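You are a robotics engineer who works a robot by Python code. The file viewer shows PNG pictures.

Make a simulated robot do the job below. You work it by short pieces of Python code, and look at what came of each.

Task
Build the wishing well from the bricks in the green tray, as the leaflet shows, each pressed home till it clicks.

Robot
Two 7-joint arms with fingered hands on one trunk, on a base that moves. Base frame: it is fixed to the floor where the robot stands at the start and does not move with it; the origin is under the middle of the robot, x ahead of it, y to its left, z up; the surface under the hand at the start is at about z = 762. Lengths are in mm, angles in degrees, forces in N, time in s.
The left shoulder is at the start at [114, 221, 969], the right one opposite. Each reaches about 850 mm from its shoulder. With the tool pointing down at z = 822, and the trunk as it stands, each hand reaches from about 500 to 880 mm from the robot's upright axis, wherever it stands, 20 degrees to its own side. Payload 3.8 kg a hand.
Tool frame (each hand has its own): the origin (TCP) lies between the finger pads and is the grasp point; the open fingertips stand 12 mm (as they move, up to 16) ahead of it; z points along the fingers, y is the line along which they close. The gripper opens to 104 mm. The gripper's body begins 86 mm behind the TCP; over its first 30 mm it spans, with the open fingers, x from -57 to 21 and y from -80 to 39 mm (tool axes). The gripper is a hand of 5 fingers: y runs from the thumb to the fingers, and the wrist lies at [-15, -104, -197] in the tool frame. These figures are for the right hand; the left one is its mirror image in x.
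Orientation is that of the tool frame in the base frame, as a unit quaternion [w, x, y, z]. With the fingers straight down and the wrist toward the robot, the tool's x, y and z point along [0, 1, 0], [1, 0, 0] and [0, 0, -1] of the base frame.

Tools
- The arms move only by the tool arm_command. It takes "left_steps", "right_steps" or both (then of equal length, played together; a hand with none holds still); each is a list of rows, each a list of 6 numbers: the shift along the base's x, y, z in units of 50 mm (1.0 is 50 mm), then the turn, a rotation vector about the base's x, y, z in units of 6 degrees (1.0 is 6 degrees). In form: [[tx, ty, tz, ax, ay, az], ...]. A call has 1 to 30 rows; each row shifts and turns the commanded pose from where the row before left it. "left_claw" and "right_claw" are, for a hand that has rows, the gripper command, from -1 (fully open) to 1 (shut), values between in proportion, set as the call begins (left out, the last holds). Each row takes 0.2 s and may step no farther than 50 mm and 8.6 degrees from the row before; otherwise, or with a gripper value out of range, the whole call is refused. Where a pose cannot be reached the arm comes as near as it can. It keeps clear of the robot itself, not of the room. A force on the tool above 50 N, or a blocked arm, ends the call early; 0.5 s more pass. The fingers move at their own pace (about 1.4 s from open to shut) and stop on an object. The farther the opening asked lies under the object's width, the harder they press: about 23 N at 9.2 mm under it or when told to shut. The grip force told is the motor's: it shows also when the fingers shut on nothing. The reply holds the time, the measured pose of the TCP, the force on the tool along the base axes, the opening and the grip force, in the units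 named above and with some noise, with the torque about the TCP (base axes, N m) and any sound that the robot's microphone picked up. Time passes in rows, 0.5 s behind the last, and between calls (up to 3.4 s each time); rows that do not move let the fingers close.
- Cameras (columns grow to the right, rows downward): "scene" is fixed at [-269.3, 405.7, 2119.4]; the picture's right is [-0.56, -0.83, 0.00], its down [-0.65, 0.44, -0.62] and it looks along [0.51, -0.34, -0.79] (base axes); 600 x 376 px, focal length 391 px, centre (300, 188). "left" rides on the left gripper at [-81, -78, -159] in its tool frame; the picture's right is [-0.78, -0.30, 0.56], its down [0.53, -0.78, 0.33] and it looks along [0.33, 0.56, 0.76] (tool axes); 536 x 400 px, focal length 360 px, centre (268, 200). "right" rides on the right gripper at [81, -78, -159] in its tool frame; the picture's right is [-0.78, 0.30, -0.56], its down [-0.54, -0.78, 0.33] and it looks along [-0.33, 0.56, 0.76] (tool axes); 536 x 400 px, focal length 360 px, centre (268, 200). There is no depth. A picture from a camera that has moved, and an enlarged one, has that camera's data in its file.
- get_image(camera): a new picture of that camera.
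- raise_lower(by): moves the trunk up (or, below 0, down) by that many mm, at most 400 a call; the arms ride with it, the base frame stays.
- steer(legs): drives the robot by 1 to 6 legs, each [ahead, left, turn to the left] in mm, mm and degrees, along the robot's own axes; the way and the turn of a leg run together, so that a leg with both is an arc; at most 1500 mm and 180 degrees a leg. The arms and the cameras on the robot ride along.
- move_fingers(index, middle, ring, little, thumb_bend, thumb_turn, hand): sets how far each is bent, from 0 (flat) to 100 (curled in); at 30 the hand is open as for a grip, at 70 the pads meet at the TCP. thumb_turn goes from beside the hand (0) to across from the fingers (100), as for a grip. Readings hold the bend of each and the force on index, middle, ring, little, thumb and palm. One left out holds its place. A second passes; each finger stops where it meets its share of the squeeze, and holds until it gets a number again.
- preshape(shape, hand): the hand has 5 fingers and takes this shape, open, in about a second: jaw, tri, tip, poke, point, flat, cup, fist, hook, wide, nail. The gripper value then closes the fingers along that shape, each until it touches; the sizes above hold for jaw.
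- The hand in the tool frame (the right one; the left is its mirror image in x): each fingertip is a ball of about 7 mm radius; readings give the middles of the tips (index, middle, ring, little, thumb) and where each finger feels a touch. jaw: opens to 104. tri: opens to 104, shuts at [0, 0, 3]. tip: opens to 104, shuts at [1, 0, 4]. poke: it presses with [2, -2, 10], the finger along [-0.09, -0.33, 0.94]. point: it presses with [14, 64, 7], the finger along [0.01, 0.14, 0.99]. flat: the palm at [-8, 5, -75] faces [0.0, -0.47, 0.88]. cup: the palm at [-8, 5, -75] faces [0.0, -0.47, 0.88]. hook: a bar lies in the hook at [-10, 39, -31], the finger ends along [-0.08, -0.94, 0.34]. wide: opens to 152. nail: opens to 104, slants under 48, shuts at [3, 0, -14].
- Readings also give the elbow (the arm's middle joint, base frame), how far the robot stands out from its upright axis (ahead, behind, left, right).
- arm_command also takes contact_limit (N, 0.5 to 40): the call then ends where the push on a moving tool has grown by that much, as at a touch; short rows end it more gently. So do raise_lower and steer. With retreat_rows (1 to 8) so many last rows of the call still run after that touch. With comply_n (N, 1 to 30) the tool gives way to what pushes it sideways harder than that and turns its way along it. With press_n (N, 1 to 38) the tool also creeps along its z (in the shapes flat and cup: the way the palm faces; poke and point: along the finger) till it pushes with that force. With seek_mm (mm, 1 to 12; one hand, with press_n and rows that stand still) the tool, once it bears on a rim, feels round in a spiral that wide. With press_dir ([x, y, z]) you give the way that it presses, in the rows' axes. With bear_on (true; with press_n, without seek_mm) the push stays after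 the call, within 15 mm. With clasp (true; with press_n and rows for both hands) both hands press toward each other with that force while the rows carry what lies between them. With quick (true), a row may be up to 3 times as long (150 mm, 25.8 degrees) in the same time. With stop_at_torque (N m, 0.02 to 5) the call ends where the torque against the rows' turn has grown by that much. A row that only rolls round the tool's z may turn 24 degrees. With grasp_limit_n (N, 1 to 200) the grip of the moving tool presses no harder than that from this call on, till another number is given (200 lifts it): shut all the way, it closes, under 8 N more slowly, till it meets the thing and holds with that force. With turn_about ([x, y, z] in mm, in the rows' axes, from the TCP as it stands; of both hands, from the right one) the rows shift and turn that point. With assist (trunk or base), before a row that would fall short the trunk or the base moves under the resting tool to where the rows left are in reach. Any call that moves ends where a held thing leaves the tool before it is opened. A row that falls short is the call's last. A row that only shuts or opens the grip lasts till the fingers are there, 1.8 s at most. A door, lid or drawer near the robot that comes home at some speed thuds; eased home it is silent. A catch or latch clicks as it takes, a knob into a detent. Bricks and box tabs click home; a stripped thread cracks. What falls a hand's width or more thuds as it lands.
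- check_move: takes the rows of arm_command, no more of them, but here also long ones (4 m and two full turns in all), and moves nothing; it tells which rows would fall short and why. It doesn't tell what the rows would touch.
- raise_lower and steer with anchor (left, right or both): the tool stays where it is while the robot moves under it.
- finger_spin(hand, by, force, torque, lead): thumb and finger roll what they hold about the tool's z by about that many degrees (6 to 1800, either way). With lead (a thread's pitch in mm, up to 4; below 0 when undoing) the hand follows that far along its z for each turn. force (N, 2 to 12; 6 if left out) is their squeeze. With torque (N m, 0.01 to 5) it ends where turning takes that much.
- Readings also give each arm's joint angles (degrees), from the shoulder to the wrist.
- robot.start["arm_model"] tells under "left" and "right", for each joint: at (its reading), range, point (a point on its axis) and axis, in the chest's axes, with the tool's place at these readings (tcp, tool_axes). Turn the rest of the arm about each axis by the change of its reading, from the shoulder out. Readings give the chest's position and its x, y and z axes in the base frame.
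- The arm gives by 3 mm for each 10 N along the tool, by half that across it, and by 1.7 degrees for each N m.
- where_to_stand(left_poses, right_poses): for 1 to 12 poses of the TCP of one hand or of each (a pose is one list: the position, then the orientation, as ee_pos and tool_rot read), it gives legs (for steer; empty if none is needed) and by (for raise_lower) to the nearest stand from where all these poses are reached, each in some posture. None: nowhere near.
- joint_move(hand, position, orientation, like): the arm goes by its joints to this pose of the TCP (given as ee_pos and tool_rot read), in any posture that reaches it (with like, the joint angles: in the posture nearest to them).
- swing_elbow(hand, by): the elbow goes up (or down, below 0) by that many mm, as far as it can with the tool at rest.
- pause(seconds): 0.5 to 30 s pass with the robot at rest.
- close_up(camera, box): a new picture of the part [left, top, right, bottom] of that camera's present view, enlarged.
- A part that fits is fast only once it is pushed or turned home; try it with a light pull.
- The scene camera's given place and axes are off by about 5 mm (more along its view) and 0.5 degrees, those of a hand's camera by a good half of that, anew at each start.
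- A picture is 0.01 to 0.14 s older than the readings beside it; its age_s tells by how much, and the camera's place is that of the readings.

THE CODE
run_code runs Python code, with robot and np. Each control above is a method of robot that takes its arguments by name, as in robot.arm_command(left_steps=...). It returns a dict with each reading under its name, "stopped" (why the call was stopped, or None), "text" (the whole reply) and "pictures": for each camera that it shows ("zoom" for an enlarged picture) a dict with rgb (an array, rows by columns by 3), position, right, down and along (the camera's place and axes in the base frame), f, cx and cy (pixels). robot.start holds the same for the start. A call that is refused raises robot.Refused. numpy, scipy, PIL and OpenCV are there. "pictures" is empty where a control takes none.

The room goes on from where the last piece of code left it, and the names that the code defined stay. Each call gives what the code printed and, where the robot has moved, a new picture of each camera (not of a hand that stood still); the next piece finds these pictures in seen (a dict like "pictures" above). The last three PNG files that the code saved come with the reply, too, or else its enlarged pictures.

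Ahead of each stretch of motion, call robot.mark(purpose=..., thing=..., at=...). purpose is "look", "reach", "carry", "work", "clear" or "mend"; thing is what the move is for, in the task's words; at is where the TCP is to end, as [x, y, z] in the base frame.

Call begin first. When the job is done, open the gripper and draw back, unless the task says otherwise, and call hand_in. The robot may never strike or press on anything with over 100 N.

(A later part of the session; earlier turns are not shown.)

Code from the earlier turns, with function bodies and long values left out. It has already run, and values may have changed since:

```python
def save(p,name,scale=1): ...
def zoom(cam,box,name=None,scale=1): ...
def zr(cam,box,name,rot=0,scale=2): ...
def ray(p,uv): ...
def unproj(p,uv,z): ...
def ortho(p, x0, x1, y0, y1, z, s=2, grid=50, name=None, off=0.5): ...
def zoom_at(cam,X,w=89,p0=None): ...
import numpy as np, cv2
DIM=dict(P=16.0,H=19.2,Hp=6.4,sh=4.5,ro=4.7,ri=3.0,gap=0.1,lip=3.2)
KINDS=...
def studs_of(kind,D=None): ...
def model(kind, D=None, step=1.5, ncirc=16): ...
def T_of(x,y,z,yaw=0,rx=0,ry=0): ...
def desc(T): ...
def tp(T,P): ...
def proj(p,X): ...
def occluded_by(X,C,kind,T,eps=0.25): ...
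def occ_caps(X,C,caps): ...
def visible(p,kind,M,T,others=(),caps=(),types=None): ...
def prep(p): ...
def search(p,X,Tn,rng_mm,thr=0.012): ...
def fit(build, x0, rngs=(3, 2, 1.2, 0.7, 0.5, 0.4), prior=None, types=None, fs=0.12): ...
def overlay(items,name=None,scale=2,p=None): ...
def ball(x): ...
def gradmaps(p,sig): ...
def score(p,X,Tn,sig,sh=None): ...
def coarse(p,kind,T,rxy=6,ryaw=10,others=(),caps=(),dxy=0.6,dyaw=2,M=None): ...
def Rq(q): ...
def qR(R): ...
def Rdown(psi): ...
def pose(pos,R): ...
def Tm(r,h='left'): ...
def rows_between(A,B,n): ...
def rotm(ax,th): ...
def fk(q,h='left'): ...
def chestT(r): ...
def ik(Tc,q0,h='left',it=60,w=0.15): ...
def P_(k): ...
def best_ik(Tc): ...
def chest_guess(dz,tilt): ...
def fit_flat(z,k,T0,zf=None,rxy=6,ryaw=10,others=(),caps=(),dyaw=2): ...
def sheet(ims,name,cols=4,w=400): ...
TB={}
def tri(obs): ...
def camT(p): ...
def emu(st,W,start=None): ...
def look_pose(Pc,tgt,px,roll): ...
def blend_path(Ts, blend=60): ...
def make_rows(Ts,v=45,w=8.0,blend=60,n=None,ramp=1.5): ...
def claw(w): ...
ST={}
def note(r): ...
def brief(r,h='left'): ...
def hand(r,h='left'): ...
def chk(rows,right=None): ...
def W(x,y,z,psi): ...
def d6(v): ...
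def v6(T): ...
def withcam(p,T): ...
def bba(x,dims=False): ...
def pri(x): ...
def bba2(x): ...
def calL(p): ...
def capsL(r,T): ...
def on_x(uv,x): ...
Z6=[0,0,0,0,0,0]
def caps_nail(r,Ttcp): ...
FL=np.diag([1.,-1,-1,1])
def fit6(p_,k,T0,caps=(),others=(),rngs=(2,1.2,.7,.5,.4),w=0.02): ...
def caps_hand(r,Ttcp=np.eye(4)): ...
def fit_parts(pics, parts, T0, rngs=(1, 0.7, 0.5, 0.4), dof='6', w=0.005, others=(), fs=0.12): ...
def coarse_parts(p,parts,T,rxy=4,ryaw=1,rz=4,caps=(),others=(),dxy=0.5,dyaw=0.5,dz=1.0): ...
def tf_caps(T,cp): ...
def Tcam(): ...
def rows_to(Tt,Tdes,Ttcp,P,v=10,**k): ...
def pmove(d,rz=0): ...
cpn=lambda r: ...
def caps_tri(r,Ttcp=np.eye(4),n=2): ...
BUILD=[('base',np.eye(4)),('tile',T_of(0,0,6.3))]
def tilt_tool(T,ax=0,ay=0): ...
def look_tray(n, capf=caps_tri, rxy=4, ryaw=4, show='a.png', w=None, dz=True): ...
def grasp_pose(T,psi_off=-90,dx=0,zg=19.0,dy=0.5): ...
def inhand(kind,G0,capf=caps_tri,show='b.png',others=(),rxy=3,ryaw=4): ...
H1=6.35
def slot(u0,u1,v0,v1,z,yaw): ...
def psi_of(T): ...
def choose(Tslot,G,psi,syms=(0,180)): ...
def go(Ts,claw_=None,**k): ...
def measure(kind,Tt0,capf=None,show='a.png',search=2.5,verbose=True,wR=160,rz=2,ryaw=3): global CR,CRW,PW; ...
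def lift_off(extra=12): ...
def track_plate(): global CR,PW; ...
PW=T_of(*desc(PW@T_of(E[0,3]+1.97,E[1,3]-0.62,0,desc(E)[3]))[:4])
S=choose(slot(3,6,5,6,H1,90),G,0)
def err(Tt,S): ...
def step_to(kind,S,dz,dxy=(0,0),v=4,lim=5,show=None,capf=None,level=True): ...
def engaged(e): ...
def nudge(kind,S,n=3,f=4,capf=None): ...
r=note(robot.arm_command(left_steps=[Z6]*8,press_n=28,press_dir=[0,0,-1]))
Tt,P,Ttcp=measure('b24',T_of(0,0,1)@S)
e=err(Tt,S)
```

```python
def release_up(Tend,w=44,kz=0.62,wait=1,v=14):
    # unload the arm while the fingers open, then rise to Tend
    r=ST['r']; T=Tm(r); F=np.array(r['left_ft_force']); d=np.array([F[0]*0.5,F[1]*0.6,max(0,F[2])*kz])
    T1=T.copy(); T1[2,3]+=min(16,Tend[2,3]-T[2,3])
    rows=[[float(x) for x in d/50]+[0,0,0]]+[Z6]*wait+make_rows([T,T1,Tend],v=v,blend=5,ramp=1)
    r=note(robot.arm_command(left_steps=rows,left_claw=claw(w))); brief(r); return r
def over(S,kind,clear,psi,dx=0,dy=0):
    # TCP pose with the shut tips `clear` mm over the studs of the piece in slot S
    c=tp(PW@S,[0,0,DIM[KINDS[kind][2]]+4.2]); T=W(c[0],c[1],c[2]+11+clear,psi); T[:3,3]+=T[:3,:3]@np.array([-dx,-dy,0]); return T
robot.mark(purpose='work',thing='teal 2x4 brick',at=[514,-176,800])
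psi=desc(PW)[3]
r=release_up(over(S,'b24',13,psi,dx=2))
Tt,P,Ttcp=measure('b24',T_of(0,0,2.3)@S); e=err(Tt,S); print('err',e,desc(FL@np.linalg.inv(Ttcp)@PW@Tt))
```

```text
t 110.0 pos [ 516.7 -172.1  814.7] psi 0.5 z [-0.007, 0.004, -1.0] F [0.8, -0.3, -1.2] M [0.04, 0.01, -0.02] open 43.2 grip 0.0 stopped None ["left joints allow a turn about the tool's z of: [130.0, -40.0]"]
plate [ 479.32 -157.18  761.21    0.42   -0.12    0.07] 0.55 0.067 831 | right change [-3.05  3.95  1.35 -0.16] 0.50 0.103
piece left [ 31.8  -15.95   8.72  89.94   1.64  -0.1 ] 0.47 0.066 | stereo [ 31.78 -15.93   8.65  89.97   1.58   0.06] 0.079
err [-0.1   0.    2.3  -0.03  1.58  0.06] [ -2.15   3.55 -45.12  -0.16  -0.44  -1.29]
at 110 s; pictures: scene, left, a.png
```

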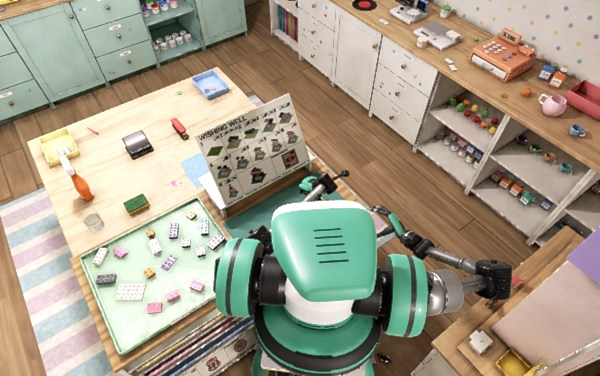

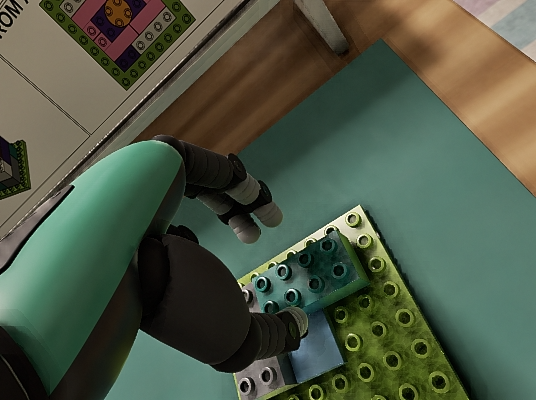

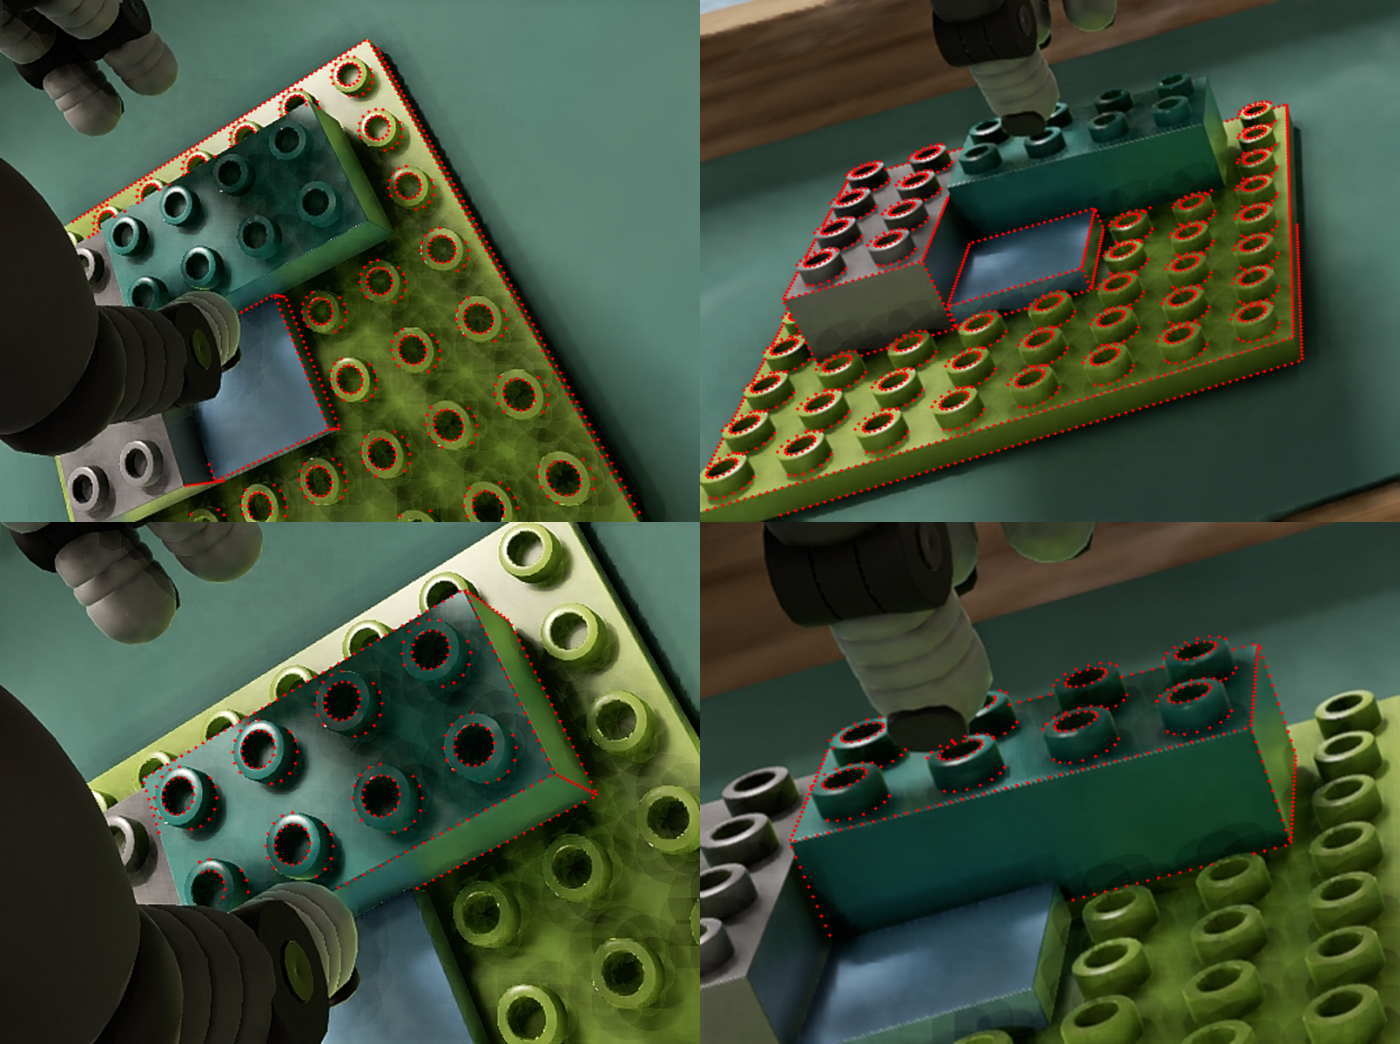

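```python
def top_press(kind,S,F=30,n=8,dx=1.5,dy=0,claw_=1,tipz=11,hz=0,pre=2):
    # from a hover: shut the tips, come down on the studs, press
    Tt,P,Ttcp=ST['Tt'],ST['P'],ST['Ttcp']; Pw=Ttcp@P
    c=tp(Pw@Tt,[0,0,DIM[KINDS[kind][2]]+4.2+hz]); T1=Ttcp.copy(); T1[:3,3]=c+[0,0,tipz+1.5]+Ttcp[:3,:3]@np.array([-dx,-dy,0]); T0=T1.copy(); T0[2,3]=Ttcp[2,3]
    rows=make_rows([Ttcp,T0],n=pre,v=10,ramp=1)+make_rows([T0,T1],v=6,ramp=1)
    r=note(robot.arm_command(left_steps=rows,left_claw=claw_,grasp_limit_n=15)); brief(r)
    r=note(robot.arm_command(left_steps=[Z6]*n,press_n=F,press_dir=[0,0,-1])); brief(r); hand(r)
    return r
r=top_press('b24',S)
Tt,P,Ttcp=measure('b24',T_of(0,0,0.5)@S); e=err(Tt,S); print('err',e)
```

```text
t 111.4 pos [ 513.7 -175.3  807. ] psi 0.5 z [-0.003, 0.006, -1.0] F [1.7, -0.4, 3.8] M [-0.05, 0.0, 0.0] open 6.6 grip 0.0 stopped None ["left joints allow a turn about the tool's z of: [130.0, -30.0]"]
t 113.5 pos [ 512.  -178.1  798.2] psi 0.3 z [0.006, 0.0, -1.0] F [2.53, 1.31, 20.97] M [0.14, -0.02, -0.02] open 0.0 grip 6.9 stopped None ["left joints allow a turn about the tool's z of: [130.0, -30.0]", 'heard: click']
 tips [[-8.3, -2.8, 1.8], [8.4, 6.1, -0.2], [24.8, -5.6, -64.1], [37.0, -6.0, -68.9], [2.5, -2.5, 0.8]] bend [71.0, 71.0, 100.0, 100.0, 71.0, 100.0] ff [0.1, 22.0, 0.0, 0.0, 0.1, 0.1] q [47.6, -0.7, -44.7, 61.2, -8.5, -87.0, 79.2] [('left_touch', [None, [10.2, 3.6, 5.0], None, None, None])]
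plate [ 480.76 -158.45  761.67    0.41   -0.14    0.11] 0.57 0.063 718 | right change [ 1.52 -1.34 -1.19 -0.01] 0.53 0.104
piece left [ 32.26 -15.65   5.67  90.19   0.07  -0.46] 0.52 0.075 | stereo [ 31.75 -15.92   6.34  90.04   0.01   0.26] 0.078
err [-0.12  0.01 -0.01  0.04  0.01  0.26]
at 114 s; pictures: scene, left, a.png
```

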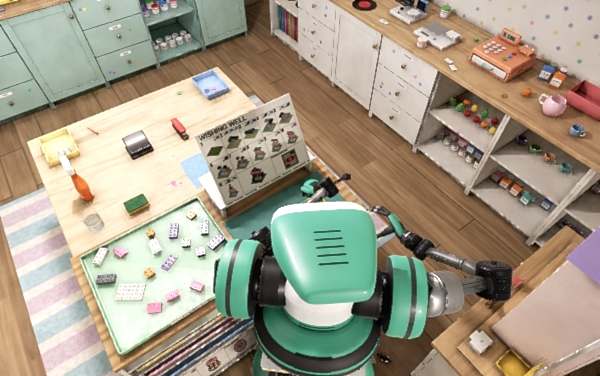

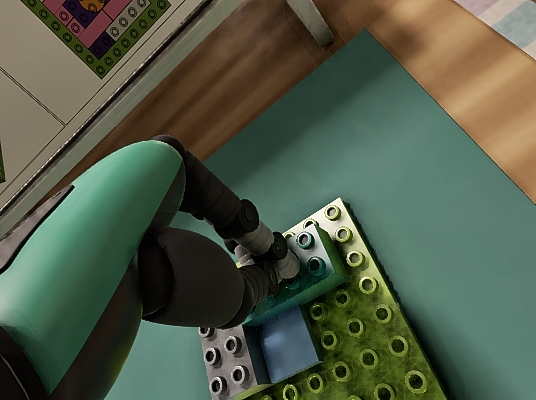

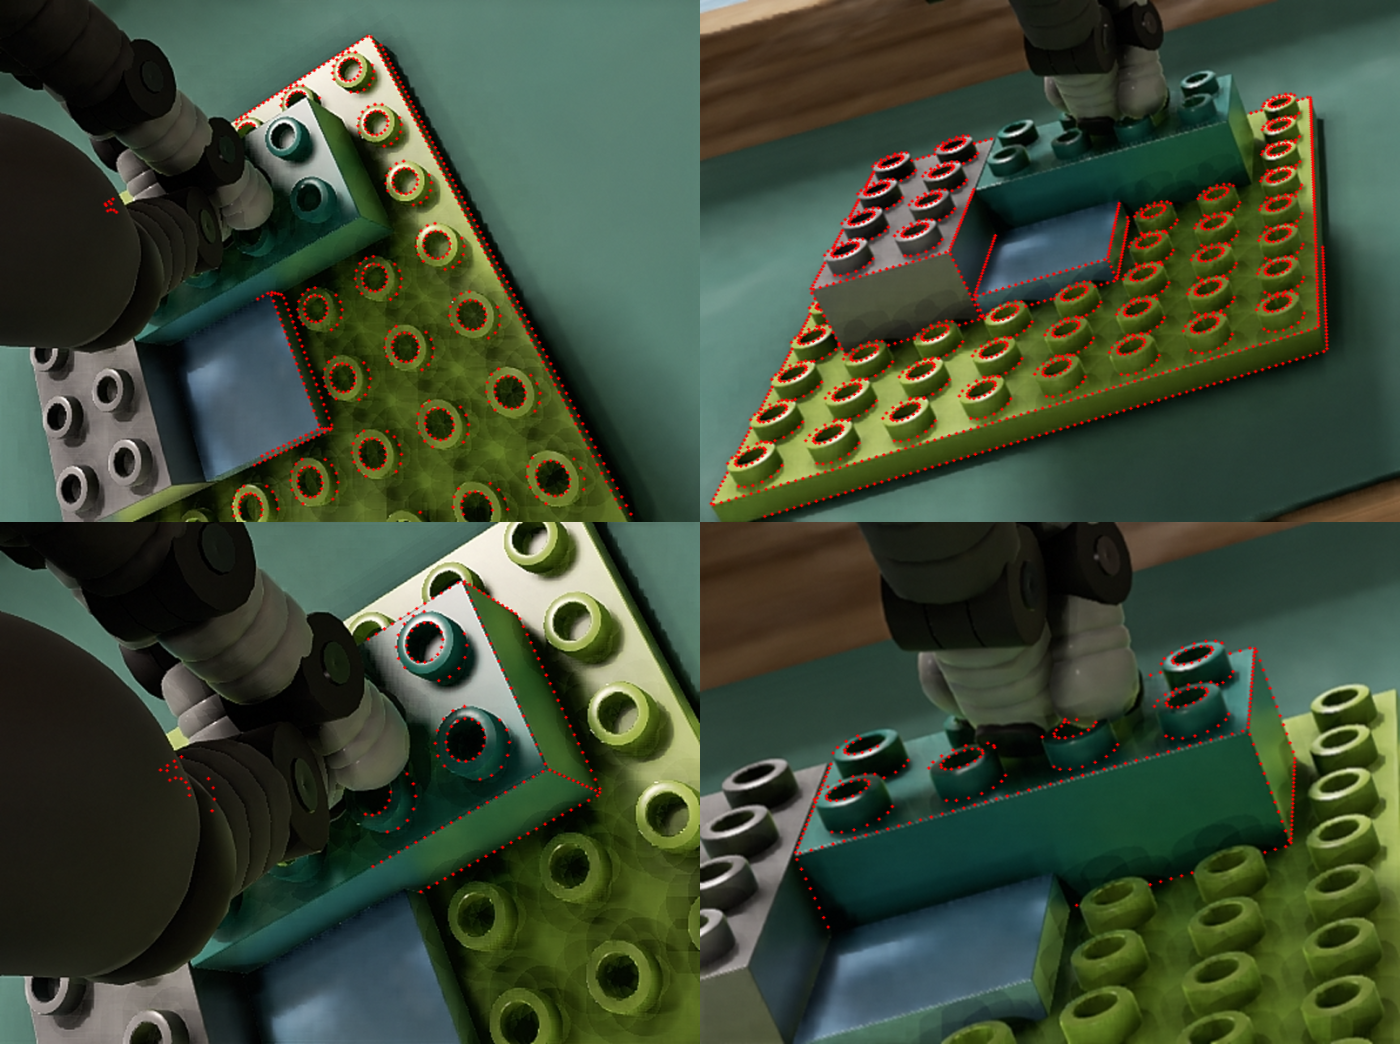

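```python
BUILD.append(('b24',S.copy())); del TB['teal2']
def lift(up=14,kz=0.62):
    F=np.array(ST['r']['left_ft_force']); d=np.array([F[0]*0.5,F[1]*0.6,max(0,F[2])*kz+2])
    r=note(robot.arm_command(left_steps=[[float(x) for x in d/50]+[0,0,0],[0,0,up/50,0,0,0]])); brief(r); return r
def lerp_psi(a,b,f): return a+(b-a)*f
def path_to_tray(Th,zc=840):
    T=Tm(ST['r']); p0,p1=psi_of(T),psi_of(Th); zc=max(zc,T[2,3]); f=(190-T[1,3])/(Th[1,3]-T[1,3])
    Ta=W(T[0,3],T[1,3]+25,zc,p0); Tb=W(min(560,max(520,Th[0,3])),185,zc,lerp_psi(p0,p1,min(0.8,f+0.1))); Tc=Th.copy(); Tc[2,3]=max(Th[2,3]+12,min(zc,835))
    return [T,Ta,Tb,Tc,Th]
Th=grasp_pose(TB['gray2'],-90,dx=10,zg=47)
print(Th[:3,3],psi_of(Th))
robot.mark(purpose='clear',thing='teal 2x4 brick',at=[513,-177,815])
r=lift()
robot.mark(purpose='reach',thing='grey 2x4 brick',at=[float(x) for x in grasp_pose(TB['gray2'],-90,dx=10,zg=16.5)[:3,3]])
r=go(path_to_tray(Th),claw_=claw(44),blend=[20,120,25])
E,s,inf=track_plate(); print('plate change',desc(E),s)
T,Ttcp,s=look_tray('gray2')
```

```text
[643.87 653.94 812.9 ] -26.86305986452325
t 114.4 pos [ 512.3 -174.8  814.3] psi 0.5 z [-0.0, 0.006, -1.0] F [0.2, 1.2, 1.2] M [-0.01, 0.01, -0.01] open 0.0 grip 13.4 stopped None ["left joints allow a turn about the tool's z of: [130.0, -40.0]"]
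t 119.2 pos [643.7 655.2 813.3] psi -27.1 z [-0.005, 0.004, -1.0] F [0.4, 0.7, -0.2] M [0.01, -0.04, 0.01] open 43.9 grip 0.1 stopped None ["left joints allow a turn about the tool's z of: [20.0, -160.0]"]
plate change [-1.18  1.13  1.35  0.02 -0.09 -0.11] 0.491
gray2 [647.08 663.76 765.61  63.16] moved [-0.86  0.67 -0.29  0.02] score 0.544 0.053 336 in tool [10.5   0.99 48.23]
at 119 s; pictures: scene, left, a.png
```

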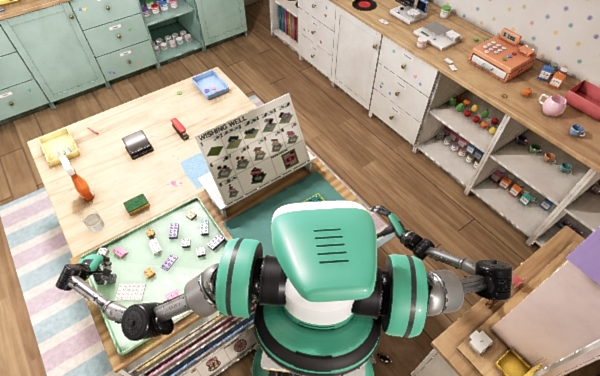

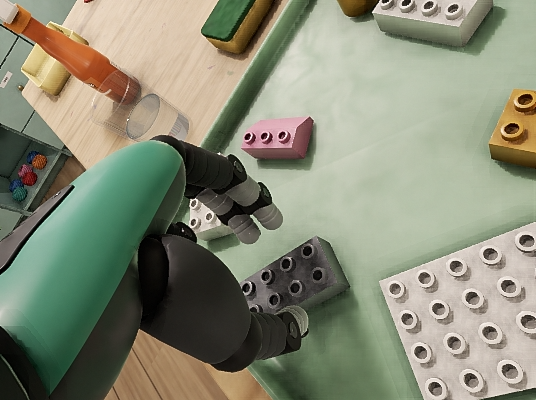

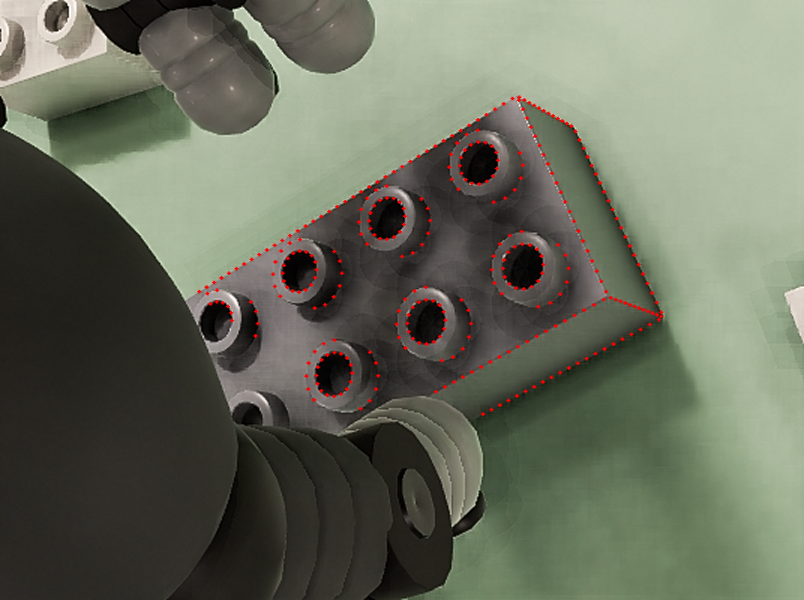

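```python
PW=T_of(479.5,-157.3,761.1,0.42)
def descend(n,T,Ttcp,psi_off,dx,zg=16.5,dy=0.5,capf=caps_tri,lim=None):
    TB[n]=T; Tg=grasp_pose(T,psi_off,dx,zg,dy)
    r=go([Ttcp,Tg],v=14,ramp=1,**({'contact_limit':lim} if lim else {}))
    T,Ttcp,s=look_tray(n,capf,rxy=3,ryaw=3); Gt=np.linalg.inv(Ttcp)@T
    return T,Ttcp,Gt,s
T,Ttcp,Gt,s=descend('gray2',T,Ttcp,-90,10)
```

```text
t 120.4 pos [645.1 654.4 780.7] psi -27.1 z [0.001, -0.002, -1.0] F [1.1, 1.0, 0.1] M [-0.01, 0.0, 0.01] open 43.9 grip 0.0 stopped None ["left joints allow a turn about the tool's z of: [10.0, -160.0]"]
gray2 [648.65 663.6  765.92  63.09] moved [ 1.57 -0.17  0.31 -0.06] score 0.565 0.053 292 in tool [ 9.78 -0.61 15.62]
at 120 s; pictures: scene, left, a.png
```

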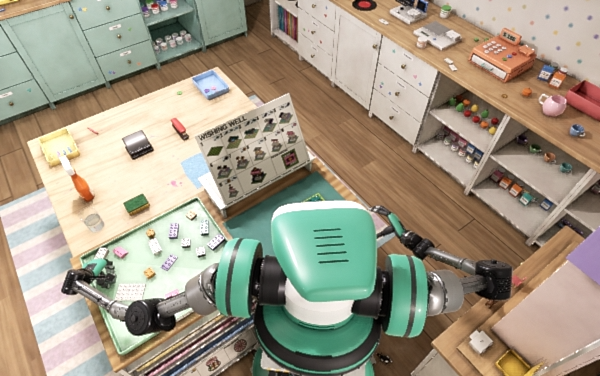

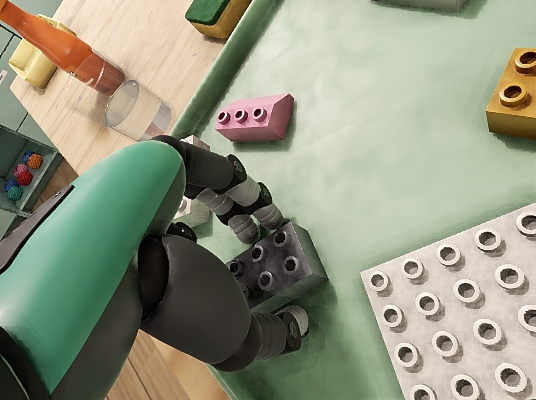

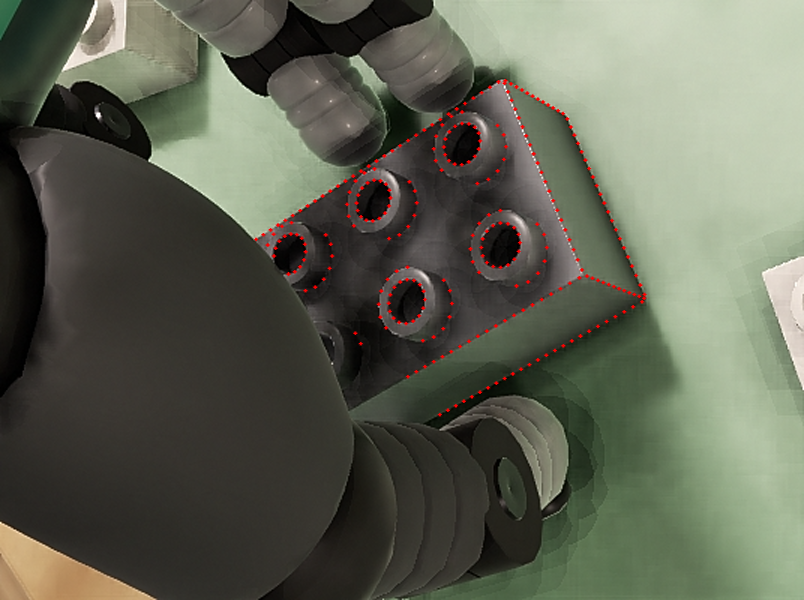

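```python
def grip_lift(kind,Gt,up=42,g=15,n=4,capf=caps_tri):
    r=note(robot.arm_command(left_steps=[Z6]*n,left_claw=1,grasp_limit_n=g)); brief(r); hand(r)
    robot.mark(purpose='carry',thing=ST['thing'],at=ST['dest'])
    r=note(robot.arm_command(left_steps=[[0,0,f*up/50,0,0,0] for f in(.2,.4,.4)])); brief(r); hand(r)
    return inhand(kind,T_of(0,-2,1.5)@Gt,capf=capf,rxy=6)
S0=slot(5,6,1,4,H1,0); ST['thing']='grey 2x4 brick'; ST['dest']=[float(x) for x in tp(PW@S0,[-10,0,17])]
G=grip_lift('b24',Gt)
S=choose(S0,G,-90); Tp=PW@S@np.linalg.inv(G); print(Tp[:3,3],psi_of(Tp),Tp[:3,2])
```

```text
t 122.3 pos [645.6 654.6 783.7] psi -27.1 z [0.004, -0.002, -1.0] F [1.05, -0.39, 3.36] M [-0.02, -0.06, 0.01] open 16.2 grip 14.4 stopped None ["left joints allow a turn about the tool's z of: [10.0, -160.0]"]
 tips [[-9.4, 13.8, 4.5], [9.0, 14.8, 4.9], [24.7, -6.9, -57.4], [35.6, -7.1, -64.4], [0.9, -21.3, 2.6]] bend [64.0, 64.0, 97.0, 98.0, 62.0, 100.0] ff [7.1, 6.0, 0.1, 0.0, 13.4, 0.1] q [-29.0, 50.6, 57.5, 48.9, 90.2, -61.1, -65.8] [('left_touch', [[-8.7, 12.2, 4.4], [9.3, 12.7, 6.0], None, None, [1.1, -19.0, 2.6]])]
t 123.4 pos [644.7 655.5 822.6] psi -27.1 z [0.003, -0.001, -1.0] F [0.3, -0.3, 0.8] M [-0.02, 0.03, -0.01] open 15.8 grip 14.9 stopped None ["left joints allow a turn about the tool's z of: [20.0, -170.0]"]
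 tips [[-9.6, 14.3, 4.9], [9.0, 14.8, 4.9], [24.4, -5.9, -64.8], [37.2, -5.4, -70.2], [0.7, -20.0, 2.7]] bend [64.0, 64.0, 100.0, 100.0, 62.0, 100.0] ff [7.9, 7.6, 0.0, 0.1, 15.2, 0.0] q [-36.1, 50.7, 62.5, 56.1, 90.5, -63.2, -59.9] [('left_touch', [[-9.0, 11.4, 4.9], [7.8, 12.6, 4.8], None, None, [0.6, -19.0, 4.1]])]
in hand [ 10.6    2.8  -16.72  -2.94   2.62  -0.35] score 0.475 0.047 244 [0.12 0.16 0.25 0.21 0.17 0.13]
[ 453.44 -191.93  784.35] -86.63481492479939 [-0.   -0.05 -1.  ]
at 123 s; pictures: scene, left, b.png
```

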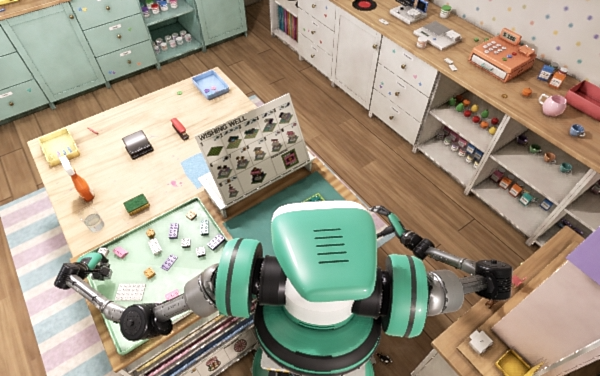

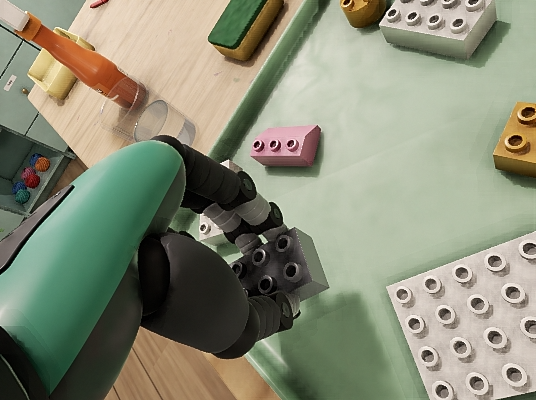

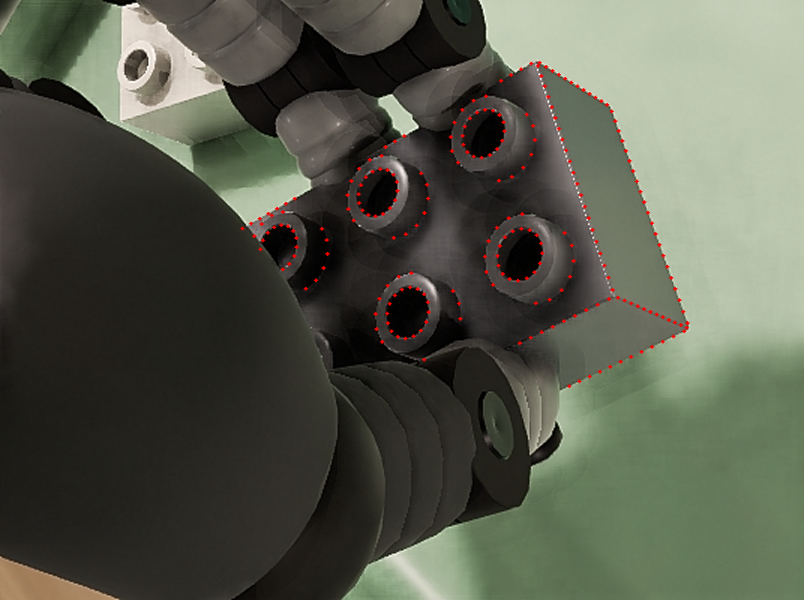

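```python
def path_to_plate(Th,zc=836):
    T=Tm(ST['r']); p0,p1=psi_of(T),psi_of(Th); f=(190-T[1,3])/(Th[1,3]-T[1,3])
    Tb=W(min(560,max(520,T[0,3])),185,zc,lerp_psi(p0,p1,np.clip(f,0.15,0.8))); Tc=Th.copy(); Tc[2,3]=max(zc-4,Th[2,3]+15)
    return [T,Tb,Tc,Th]
def carry(kind,S,G,off,dz=11,zc=836,capf=None,blend=[120,22]):
    Tdes=T_of(off[0],off[1],dz)@S; Th=PW@Tdes@np.linalg.inv(G)
    r=go(path_to_plate(Th,zc),blend=blend,ramp=2)
    if r is None: return None
    Tt,P,Ttcp=measure(kind,np.linalg.inv(PW)@Tcam()@G,capf=capf,search=5,ryaw=5); e=err(Tt,S); print('err',e,ST['ok']); return e
e=carry('b24',S,G,(-6,-2))
```

```text
t 128.5 pos [ 445.2 -195.3  793.4] psi -86.3 z [-0.006, -0.048, -0.999] F [0.4, 0.4, 0.7] M [0.02, 0.01, 0.04] open 15.9 grip 15.3 stopped None ["left joints allow a turn about the tool's z of: [60.0, -100.0]"]
plate [ 480.58 -157.8   761.32    0.4    -0.06    0.21] 0.52 0.061 439 | right change [-0.34 -0.02  0.23  0.04] 0.49 0.103
piece left [-24.1  -34.35  15.91   0.99  -0.14  -0.18] 0.53 0.060 | stereo [-24.15 -34.38  15.95   0.9   -0.19  -0.04] 0.073
err [-8.22 -2.5   9.6   0.9  -0.19 -0.04] True
at 129 s; pictures: scene, left, a.png
```

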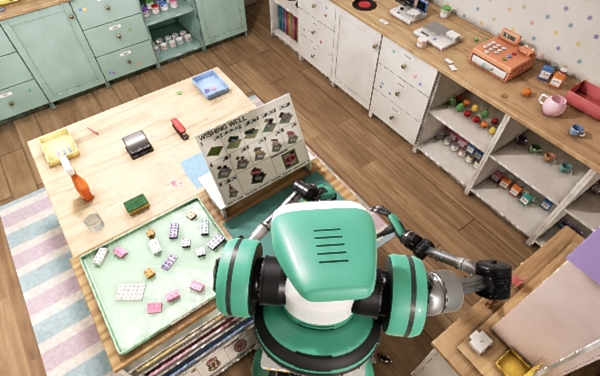

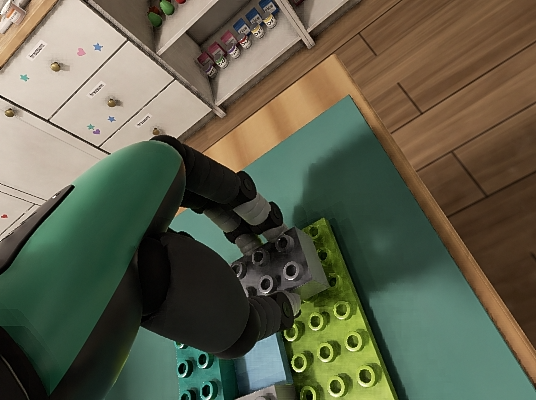

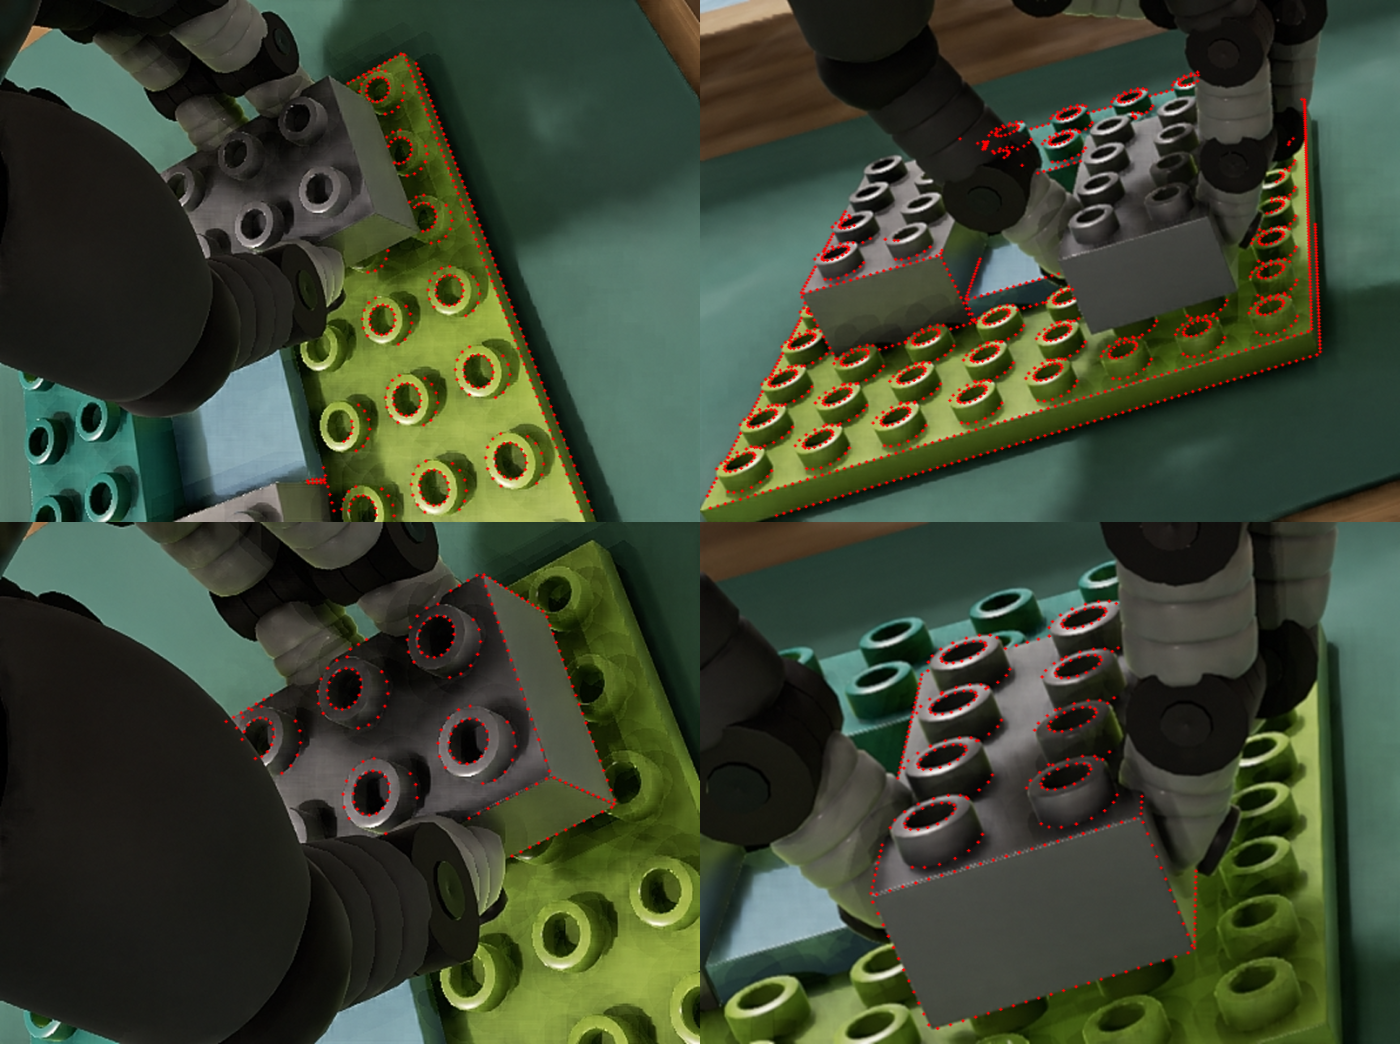

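```python
def set_down(kind,S,mid=6.0,dz=2.0,dxy=(0,0),lim=4,capf=None,v=5):
    Tt,P,Ttcp=ST['Tt'],ST['P'],ST['Ttcp']
    _,Ta=rows_to(Tt,T_of(dxy[0],dxy[1],mid)@S,Ttcp,P); _,Tb=rows_to(Tt,T_of(dxy[0],dxy[1],dz)@S,Ttcp,P)
    rows=make_rows([Ttcp,Ta],v=v,w=2,ramp=1)+make_rows([Ta,Tb],v=2.5,w=2,ramp=1)
    r=note(robot.arm_command(left_steps=rows,contact_limit=lim)); brief(r)
    Tt,P,Ttcp=measure(kind,T_of(0,0,3.7)@S,capf=capf); e=err(Tt,S); print('err',e,ST['ok']); return e
e=set_down('b24',S,dxy=(0,-0.2))
robot.mark(purpose='work',thing=ST['thing'],at=ST['dest'])
if np.hypot(e[0],e[1])<2 and e[2]<4.6: e=nudge('b24',S,n=2)
print(engaged(e)); hand(ST['r'])
```

```text
t 129.6 pos [ 455.7 -193.6  790. ] psi -87.1 z [-0.007, -0.05, -0.999] F [-0.8, -0.5, -0.1] M [0.0, 0.04, -0.01] open 16.2 grip 14.3 stopped None ["left joints allow a turn about the tool's z of: [60.0, -110.0]"]
plate [ 480.57 -158.89  761.5     0.79    0.05    0.17] 0.55 0.062 528 | right change [ 1.3   0.   -0.16  0.43] 0.47 0.105
piece left [-15.57 -31.92  10.87   0.19  -0.17  -1.24] 0.50 0.050 | stereo [-15.64 -31.97  10.83   0.06  -0.26  -1.  ] 0.067
err [ 0.29 -0.1   4.48  0.06 -0.26 -1.  ] True
t 130.6 pos [ 455.7 -193.   788. ] psi -87.0 z [-0.003, -0.052, -0.999] F [0.72, -0.81, 3.61] M [0.0, -0.02, -0.02] open 16.2 grip 14.8 stopped None ["left joints allow a turn about the tool's z of: [60.0, -110.0]"]
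plate [ 481.01 -157.69  761.03    0.82   -0.04    0.15] 0.53 0.063 496 | right change [0.2  0.15 0.11 0.07] 0.45 0.105
piece left [-15.91 -31.81   9.77   0.07  -0.02  -0.23] 0.55 0.054 | stereo [-15.95 -31.84   9.77  -0.01  -0.08  -0.12] 0.069
err [-0.02  0.03  3.42 -0.01 -0.08 -0.12]
True
 tips [[-9.6, 14.3, 4.9], [9.0, 14.8, 4.9], [25.1, -3.8, -65.9], [37.9, -5.2, -70.8], [-0.6, -19.5, 3.0]] bend [64.0, 64.0, 100.0, 100.0, 61.0, 100.0] ff [9.4, 10.4, 0.0, 0.0, 16.5, 0.0] q [39.9, 14.4, -40.7, 75.7, 42.3, -56.5, -15.5] [('left_touch', [[-10.2, 13.6, 5.4], [9.2, 13.4, 5.4], None, None, [-0.2, -18.3, 2.8]])]
at 131 s; pictures: scene, left, a.png
```

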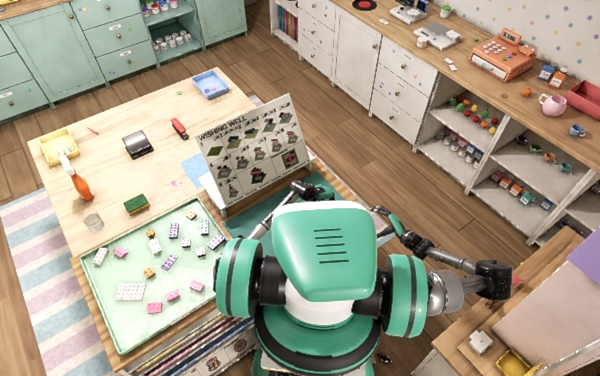

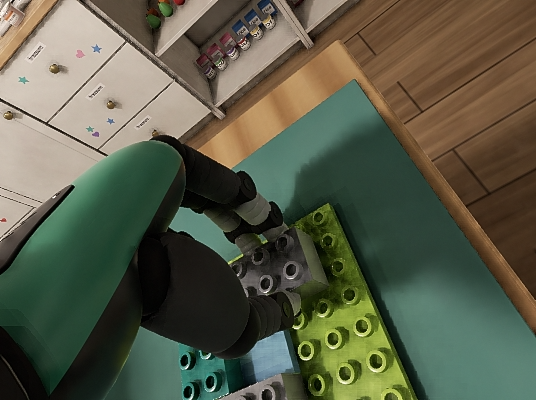

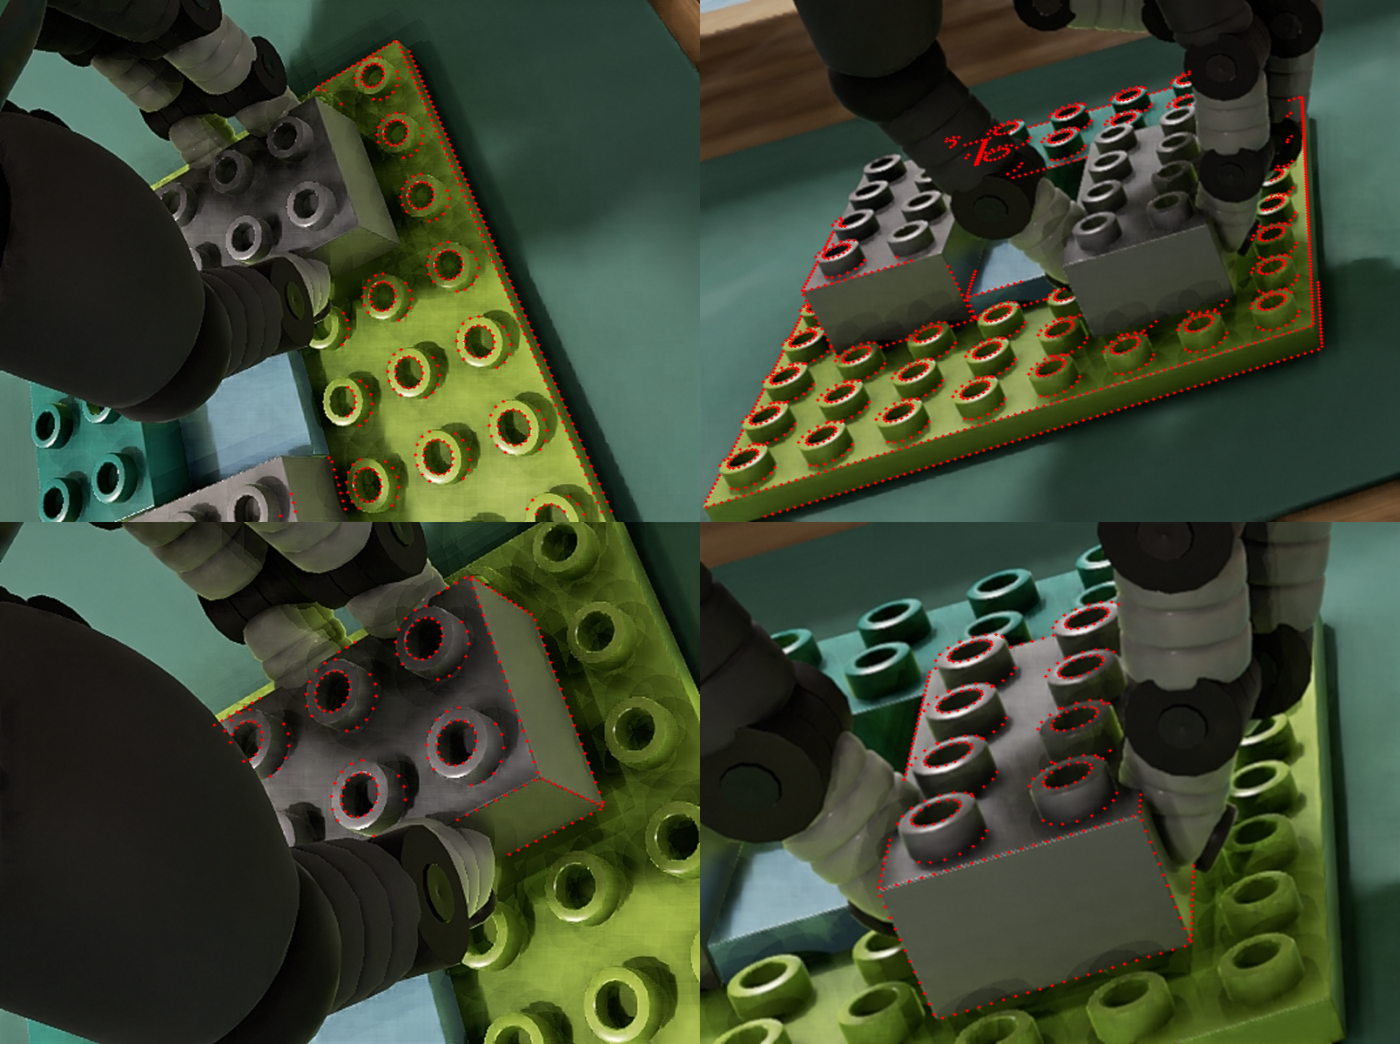

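```python
r=note(robot.arm_command(left_steps=[Z6]*8,press_n=30,press_dir=[0,0,-1])); brief(r); hand(r)
Tt,P,Ttcp=measure('b24',T_of(0,0,1)@S); e=err(Tt,S); print('err',e)
```

```text
t 132.4 pos [ 455.6 -194.7  784.1] psi -87.5 z [0.009, -0.06, -0.998] F [-0.97, 3.48, 22.47] M [0.25, -0.13, 0.0] open 18.0 grip 14.4 stopped None ["left joints allow a turn about the tool's z of: [50.0, -100.0]"]
 tips [[-8.5, 12.8, 3.9], [8.8, 14.2, 2.4], [25.1, -3.8, -65.9], [37.9, -5.2, -70.8], [-0.3, -21.4, 2.6]] bend [65.0, 66.0, 100.0, 100.0, 59.0, 100.0] ff [7.7, 21.5, 0.0, 0.0, 35.6, 0.0] q [40.2, 13.7, -41.1, 74.1, 42.1, -55.3, -16.5] [('left_touch', [[-8.4, 12.3, 4.0], [9.8, 11.9, 7.9], None, None, [0.6, -20.9, 5.2]])]
plate [ 481.65 -158.21  760.85    0.77   -0.11    0.17] 0.56 0.063 497 | right change [ 1.69 -1.91 -1.79 -0.  ] 0.30 0.109
piece left [-15.85 -31.88   8.02   0.15   1.1   -2.73] 0.46 0.057 | stereo [-15.92 -31.91   8.07   0.05   0.98  -2.58] 0.071
err [ 0.01 -0.03  1.72  0.05  0.98 -2.58]
at 132 s; pictures: scene, left, a.png
```

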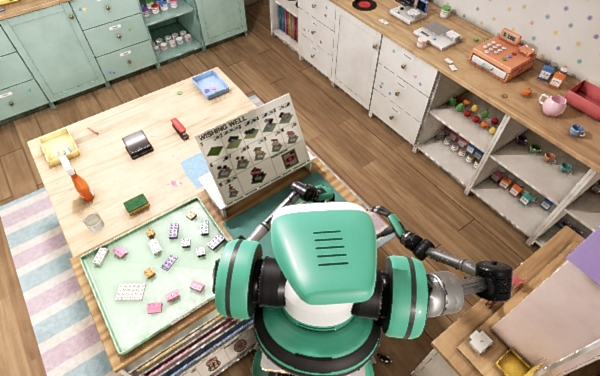

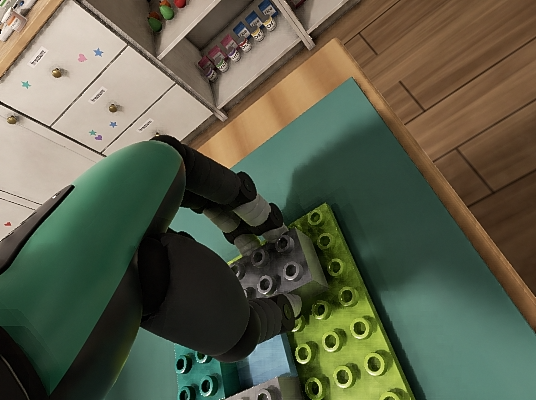

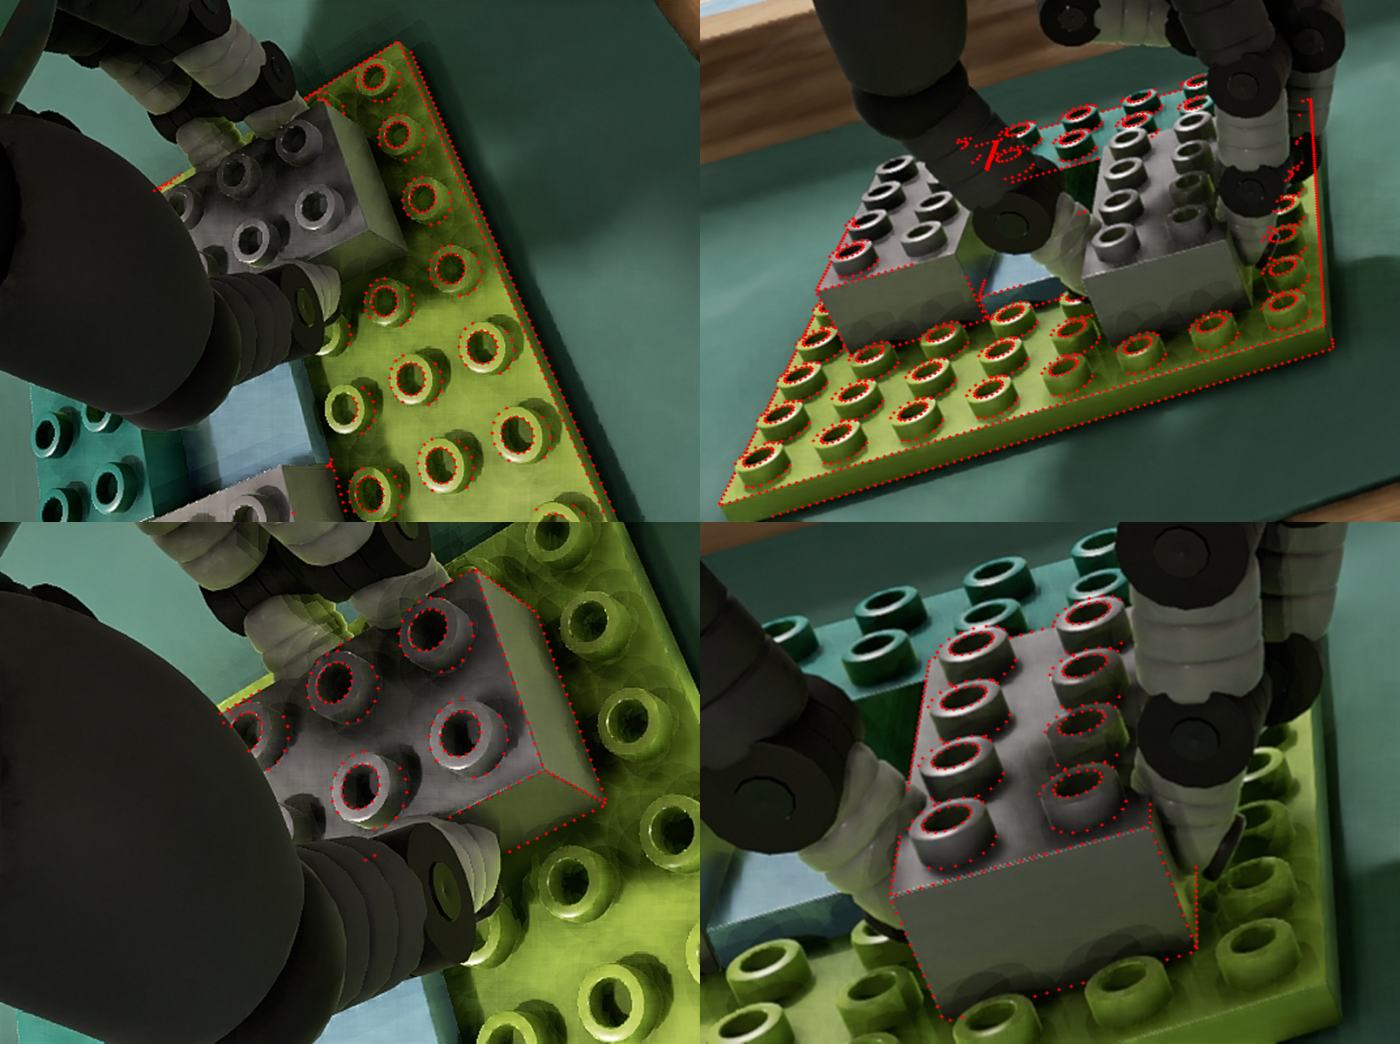

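```python
def unload(kz=0.58):
    F=np.array(ST['r']['left_ft_force']); d=np.array([F[0]*0.4,F[1]*0.4,max(0,F[2]-1)*kz])
    r=note(robot.arm_command(left_steps=[[float(x) for x in d/100]+[0,0,0]]*2)); brief(r); return r
r=unload()
psi=desc(PW)[3]-90
r=release_up(over(S,'b24',13,psi,dx=-1),wait=0)
Tt,P,Ttcp=measure('b24',Tt); e=err(Tt,S); print('err',e,desc(FL@np.linalg.inv(Ttcp)@PW@Tt))
```

```text
t 133.2 pos [ 455.8 -192.8  784.2] psi -87.4 z [-0.001, -0.052, -0.999] F [1.4, -1.4, 4.7] M [0.02, -0.14, 0.01] open 17.1 grip 14.7 stopped None ["left joints allow a turn about the tool's z of: [60.0, -110.0]"]
t 134.7 pos [ 467.  -189.   815.8] psi -89.3 z [-0.004, 0.006, -1.0] F [0.1, -0.4, 0.0] M [0.02, 0.0, 0.0] open 44.2 grip 0.1 stopped None ["left joints allow a turn about the tool's z of: [50.0, -130.0]"]
plate [ 480.94 -157.7   761.99    0.29    0.07    0.06] 0.54 0.071 884 | right change [-1.72  3.41  1.6  -0.6 ] 0.48 0.108
piece left [-15.94 -31.85   8.05   0.04   0.92  -2.55] 0.55 0.054 | stereo [-15.94 -31.86   8.08   0.07   0.89  -2.55] 0.064
err [-0.01  0.01  1.73  0.07  0.89 -2.55] [ -0.88   0.26 -45.51  -0.31   0.51  -2.8 ]
at 135 s; pictures: scene, left, a.png
```

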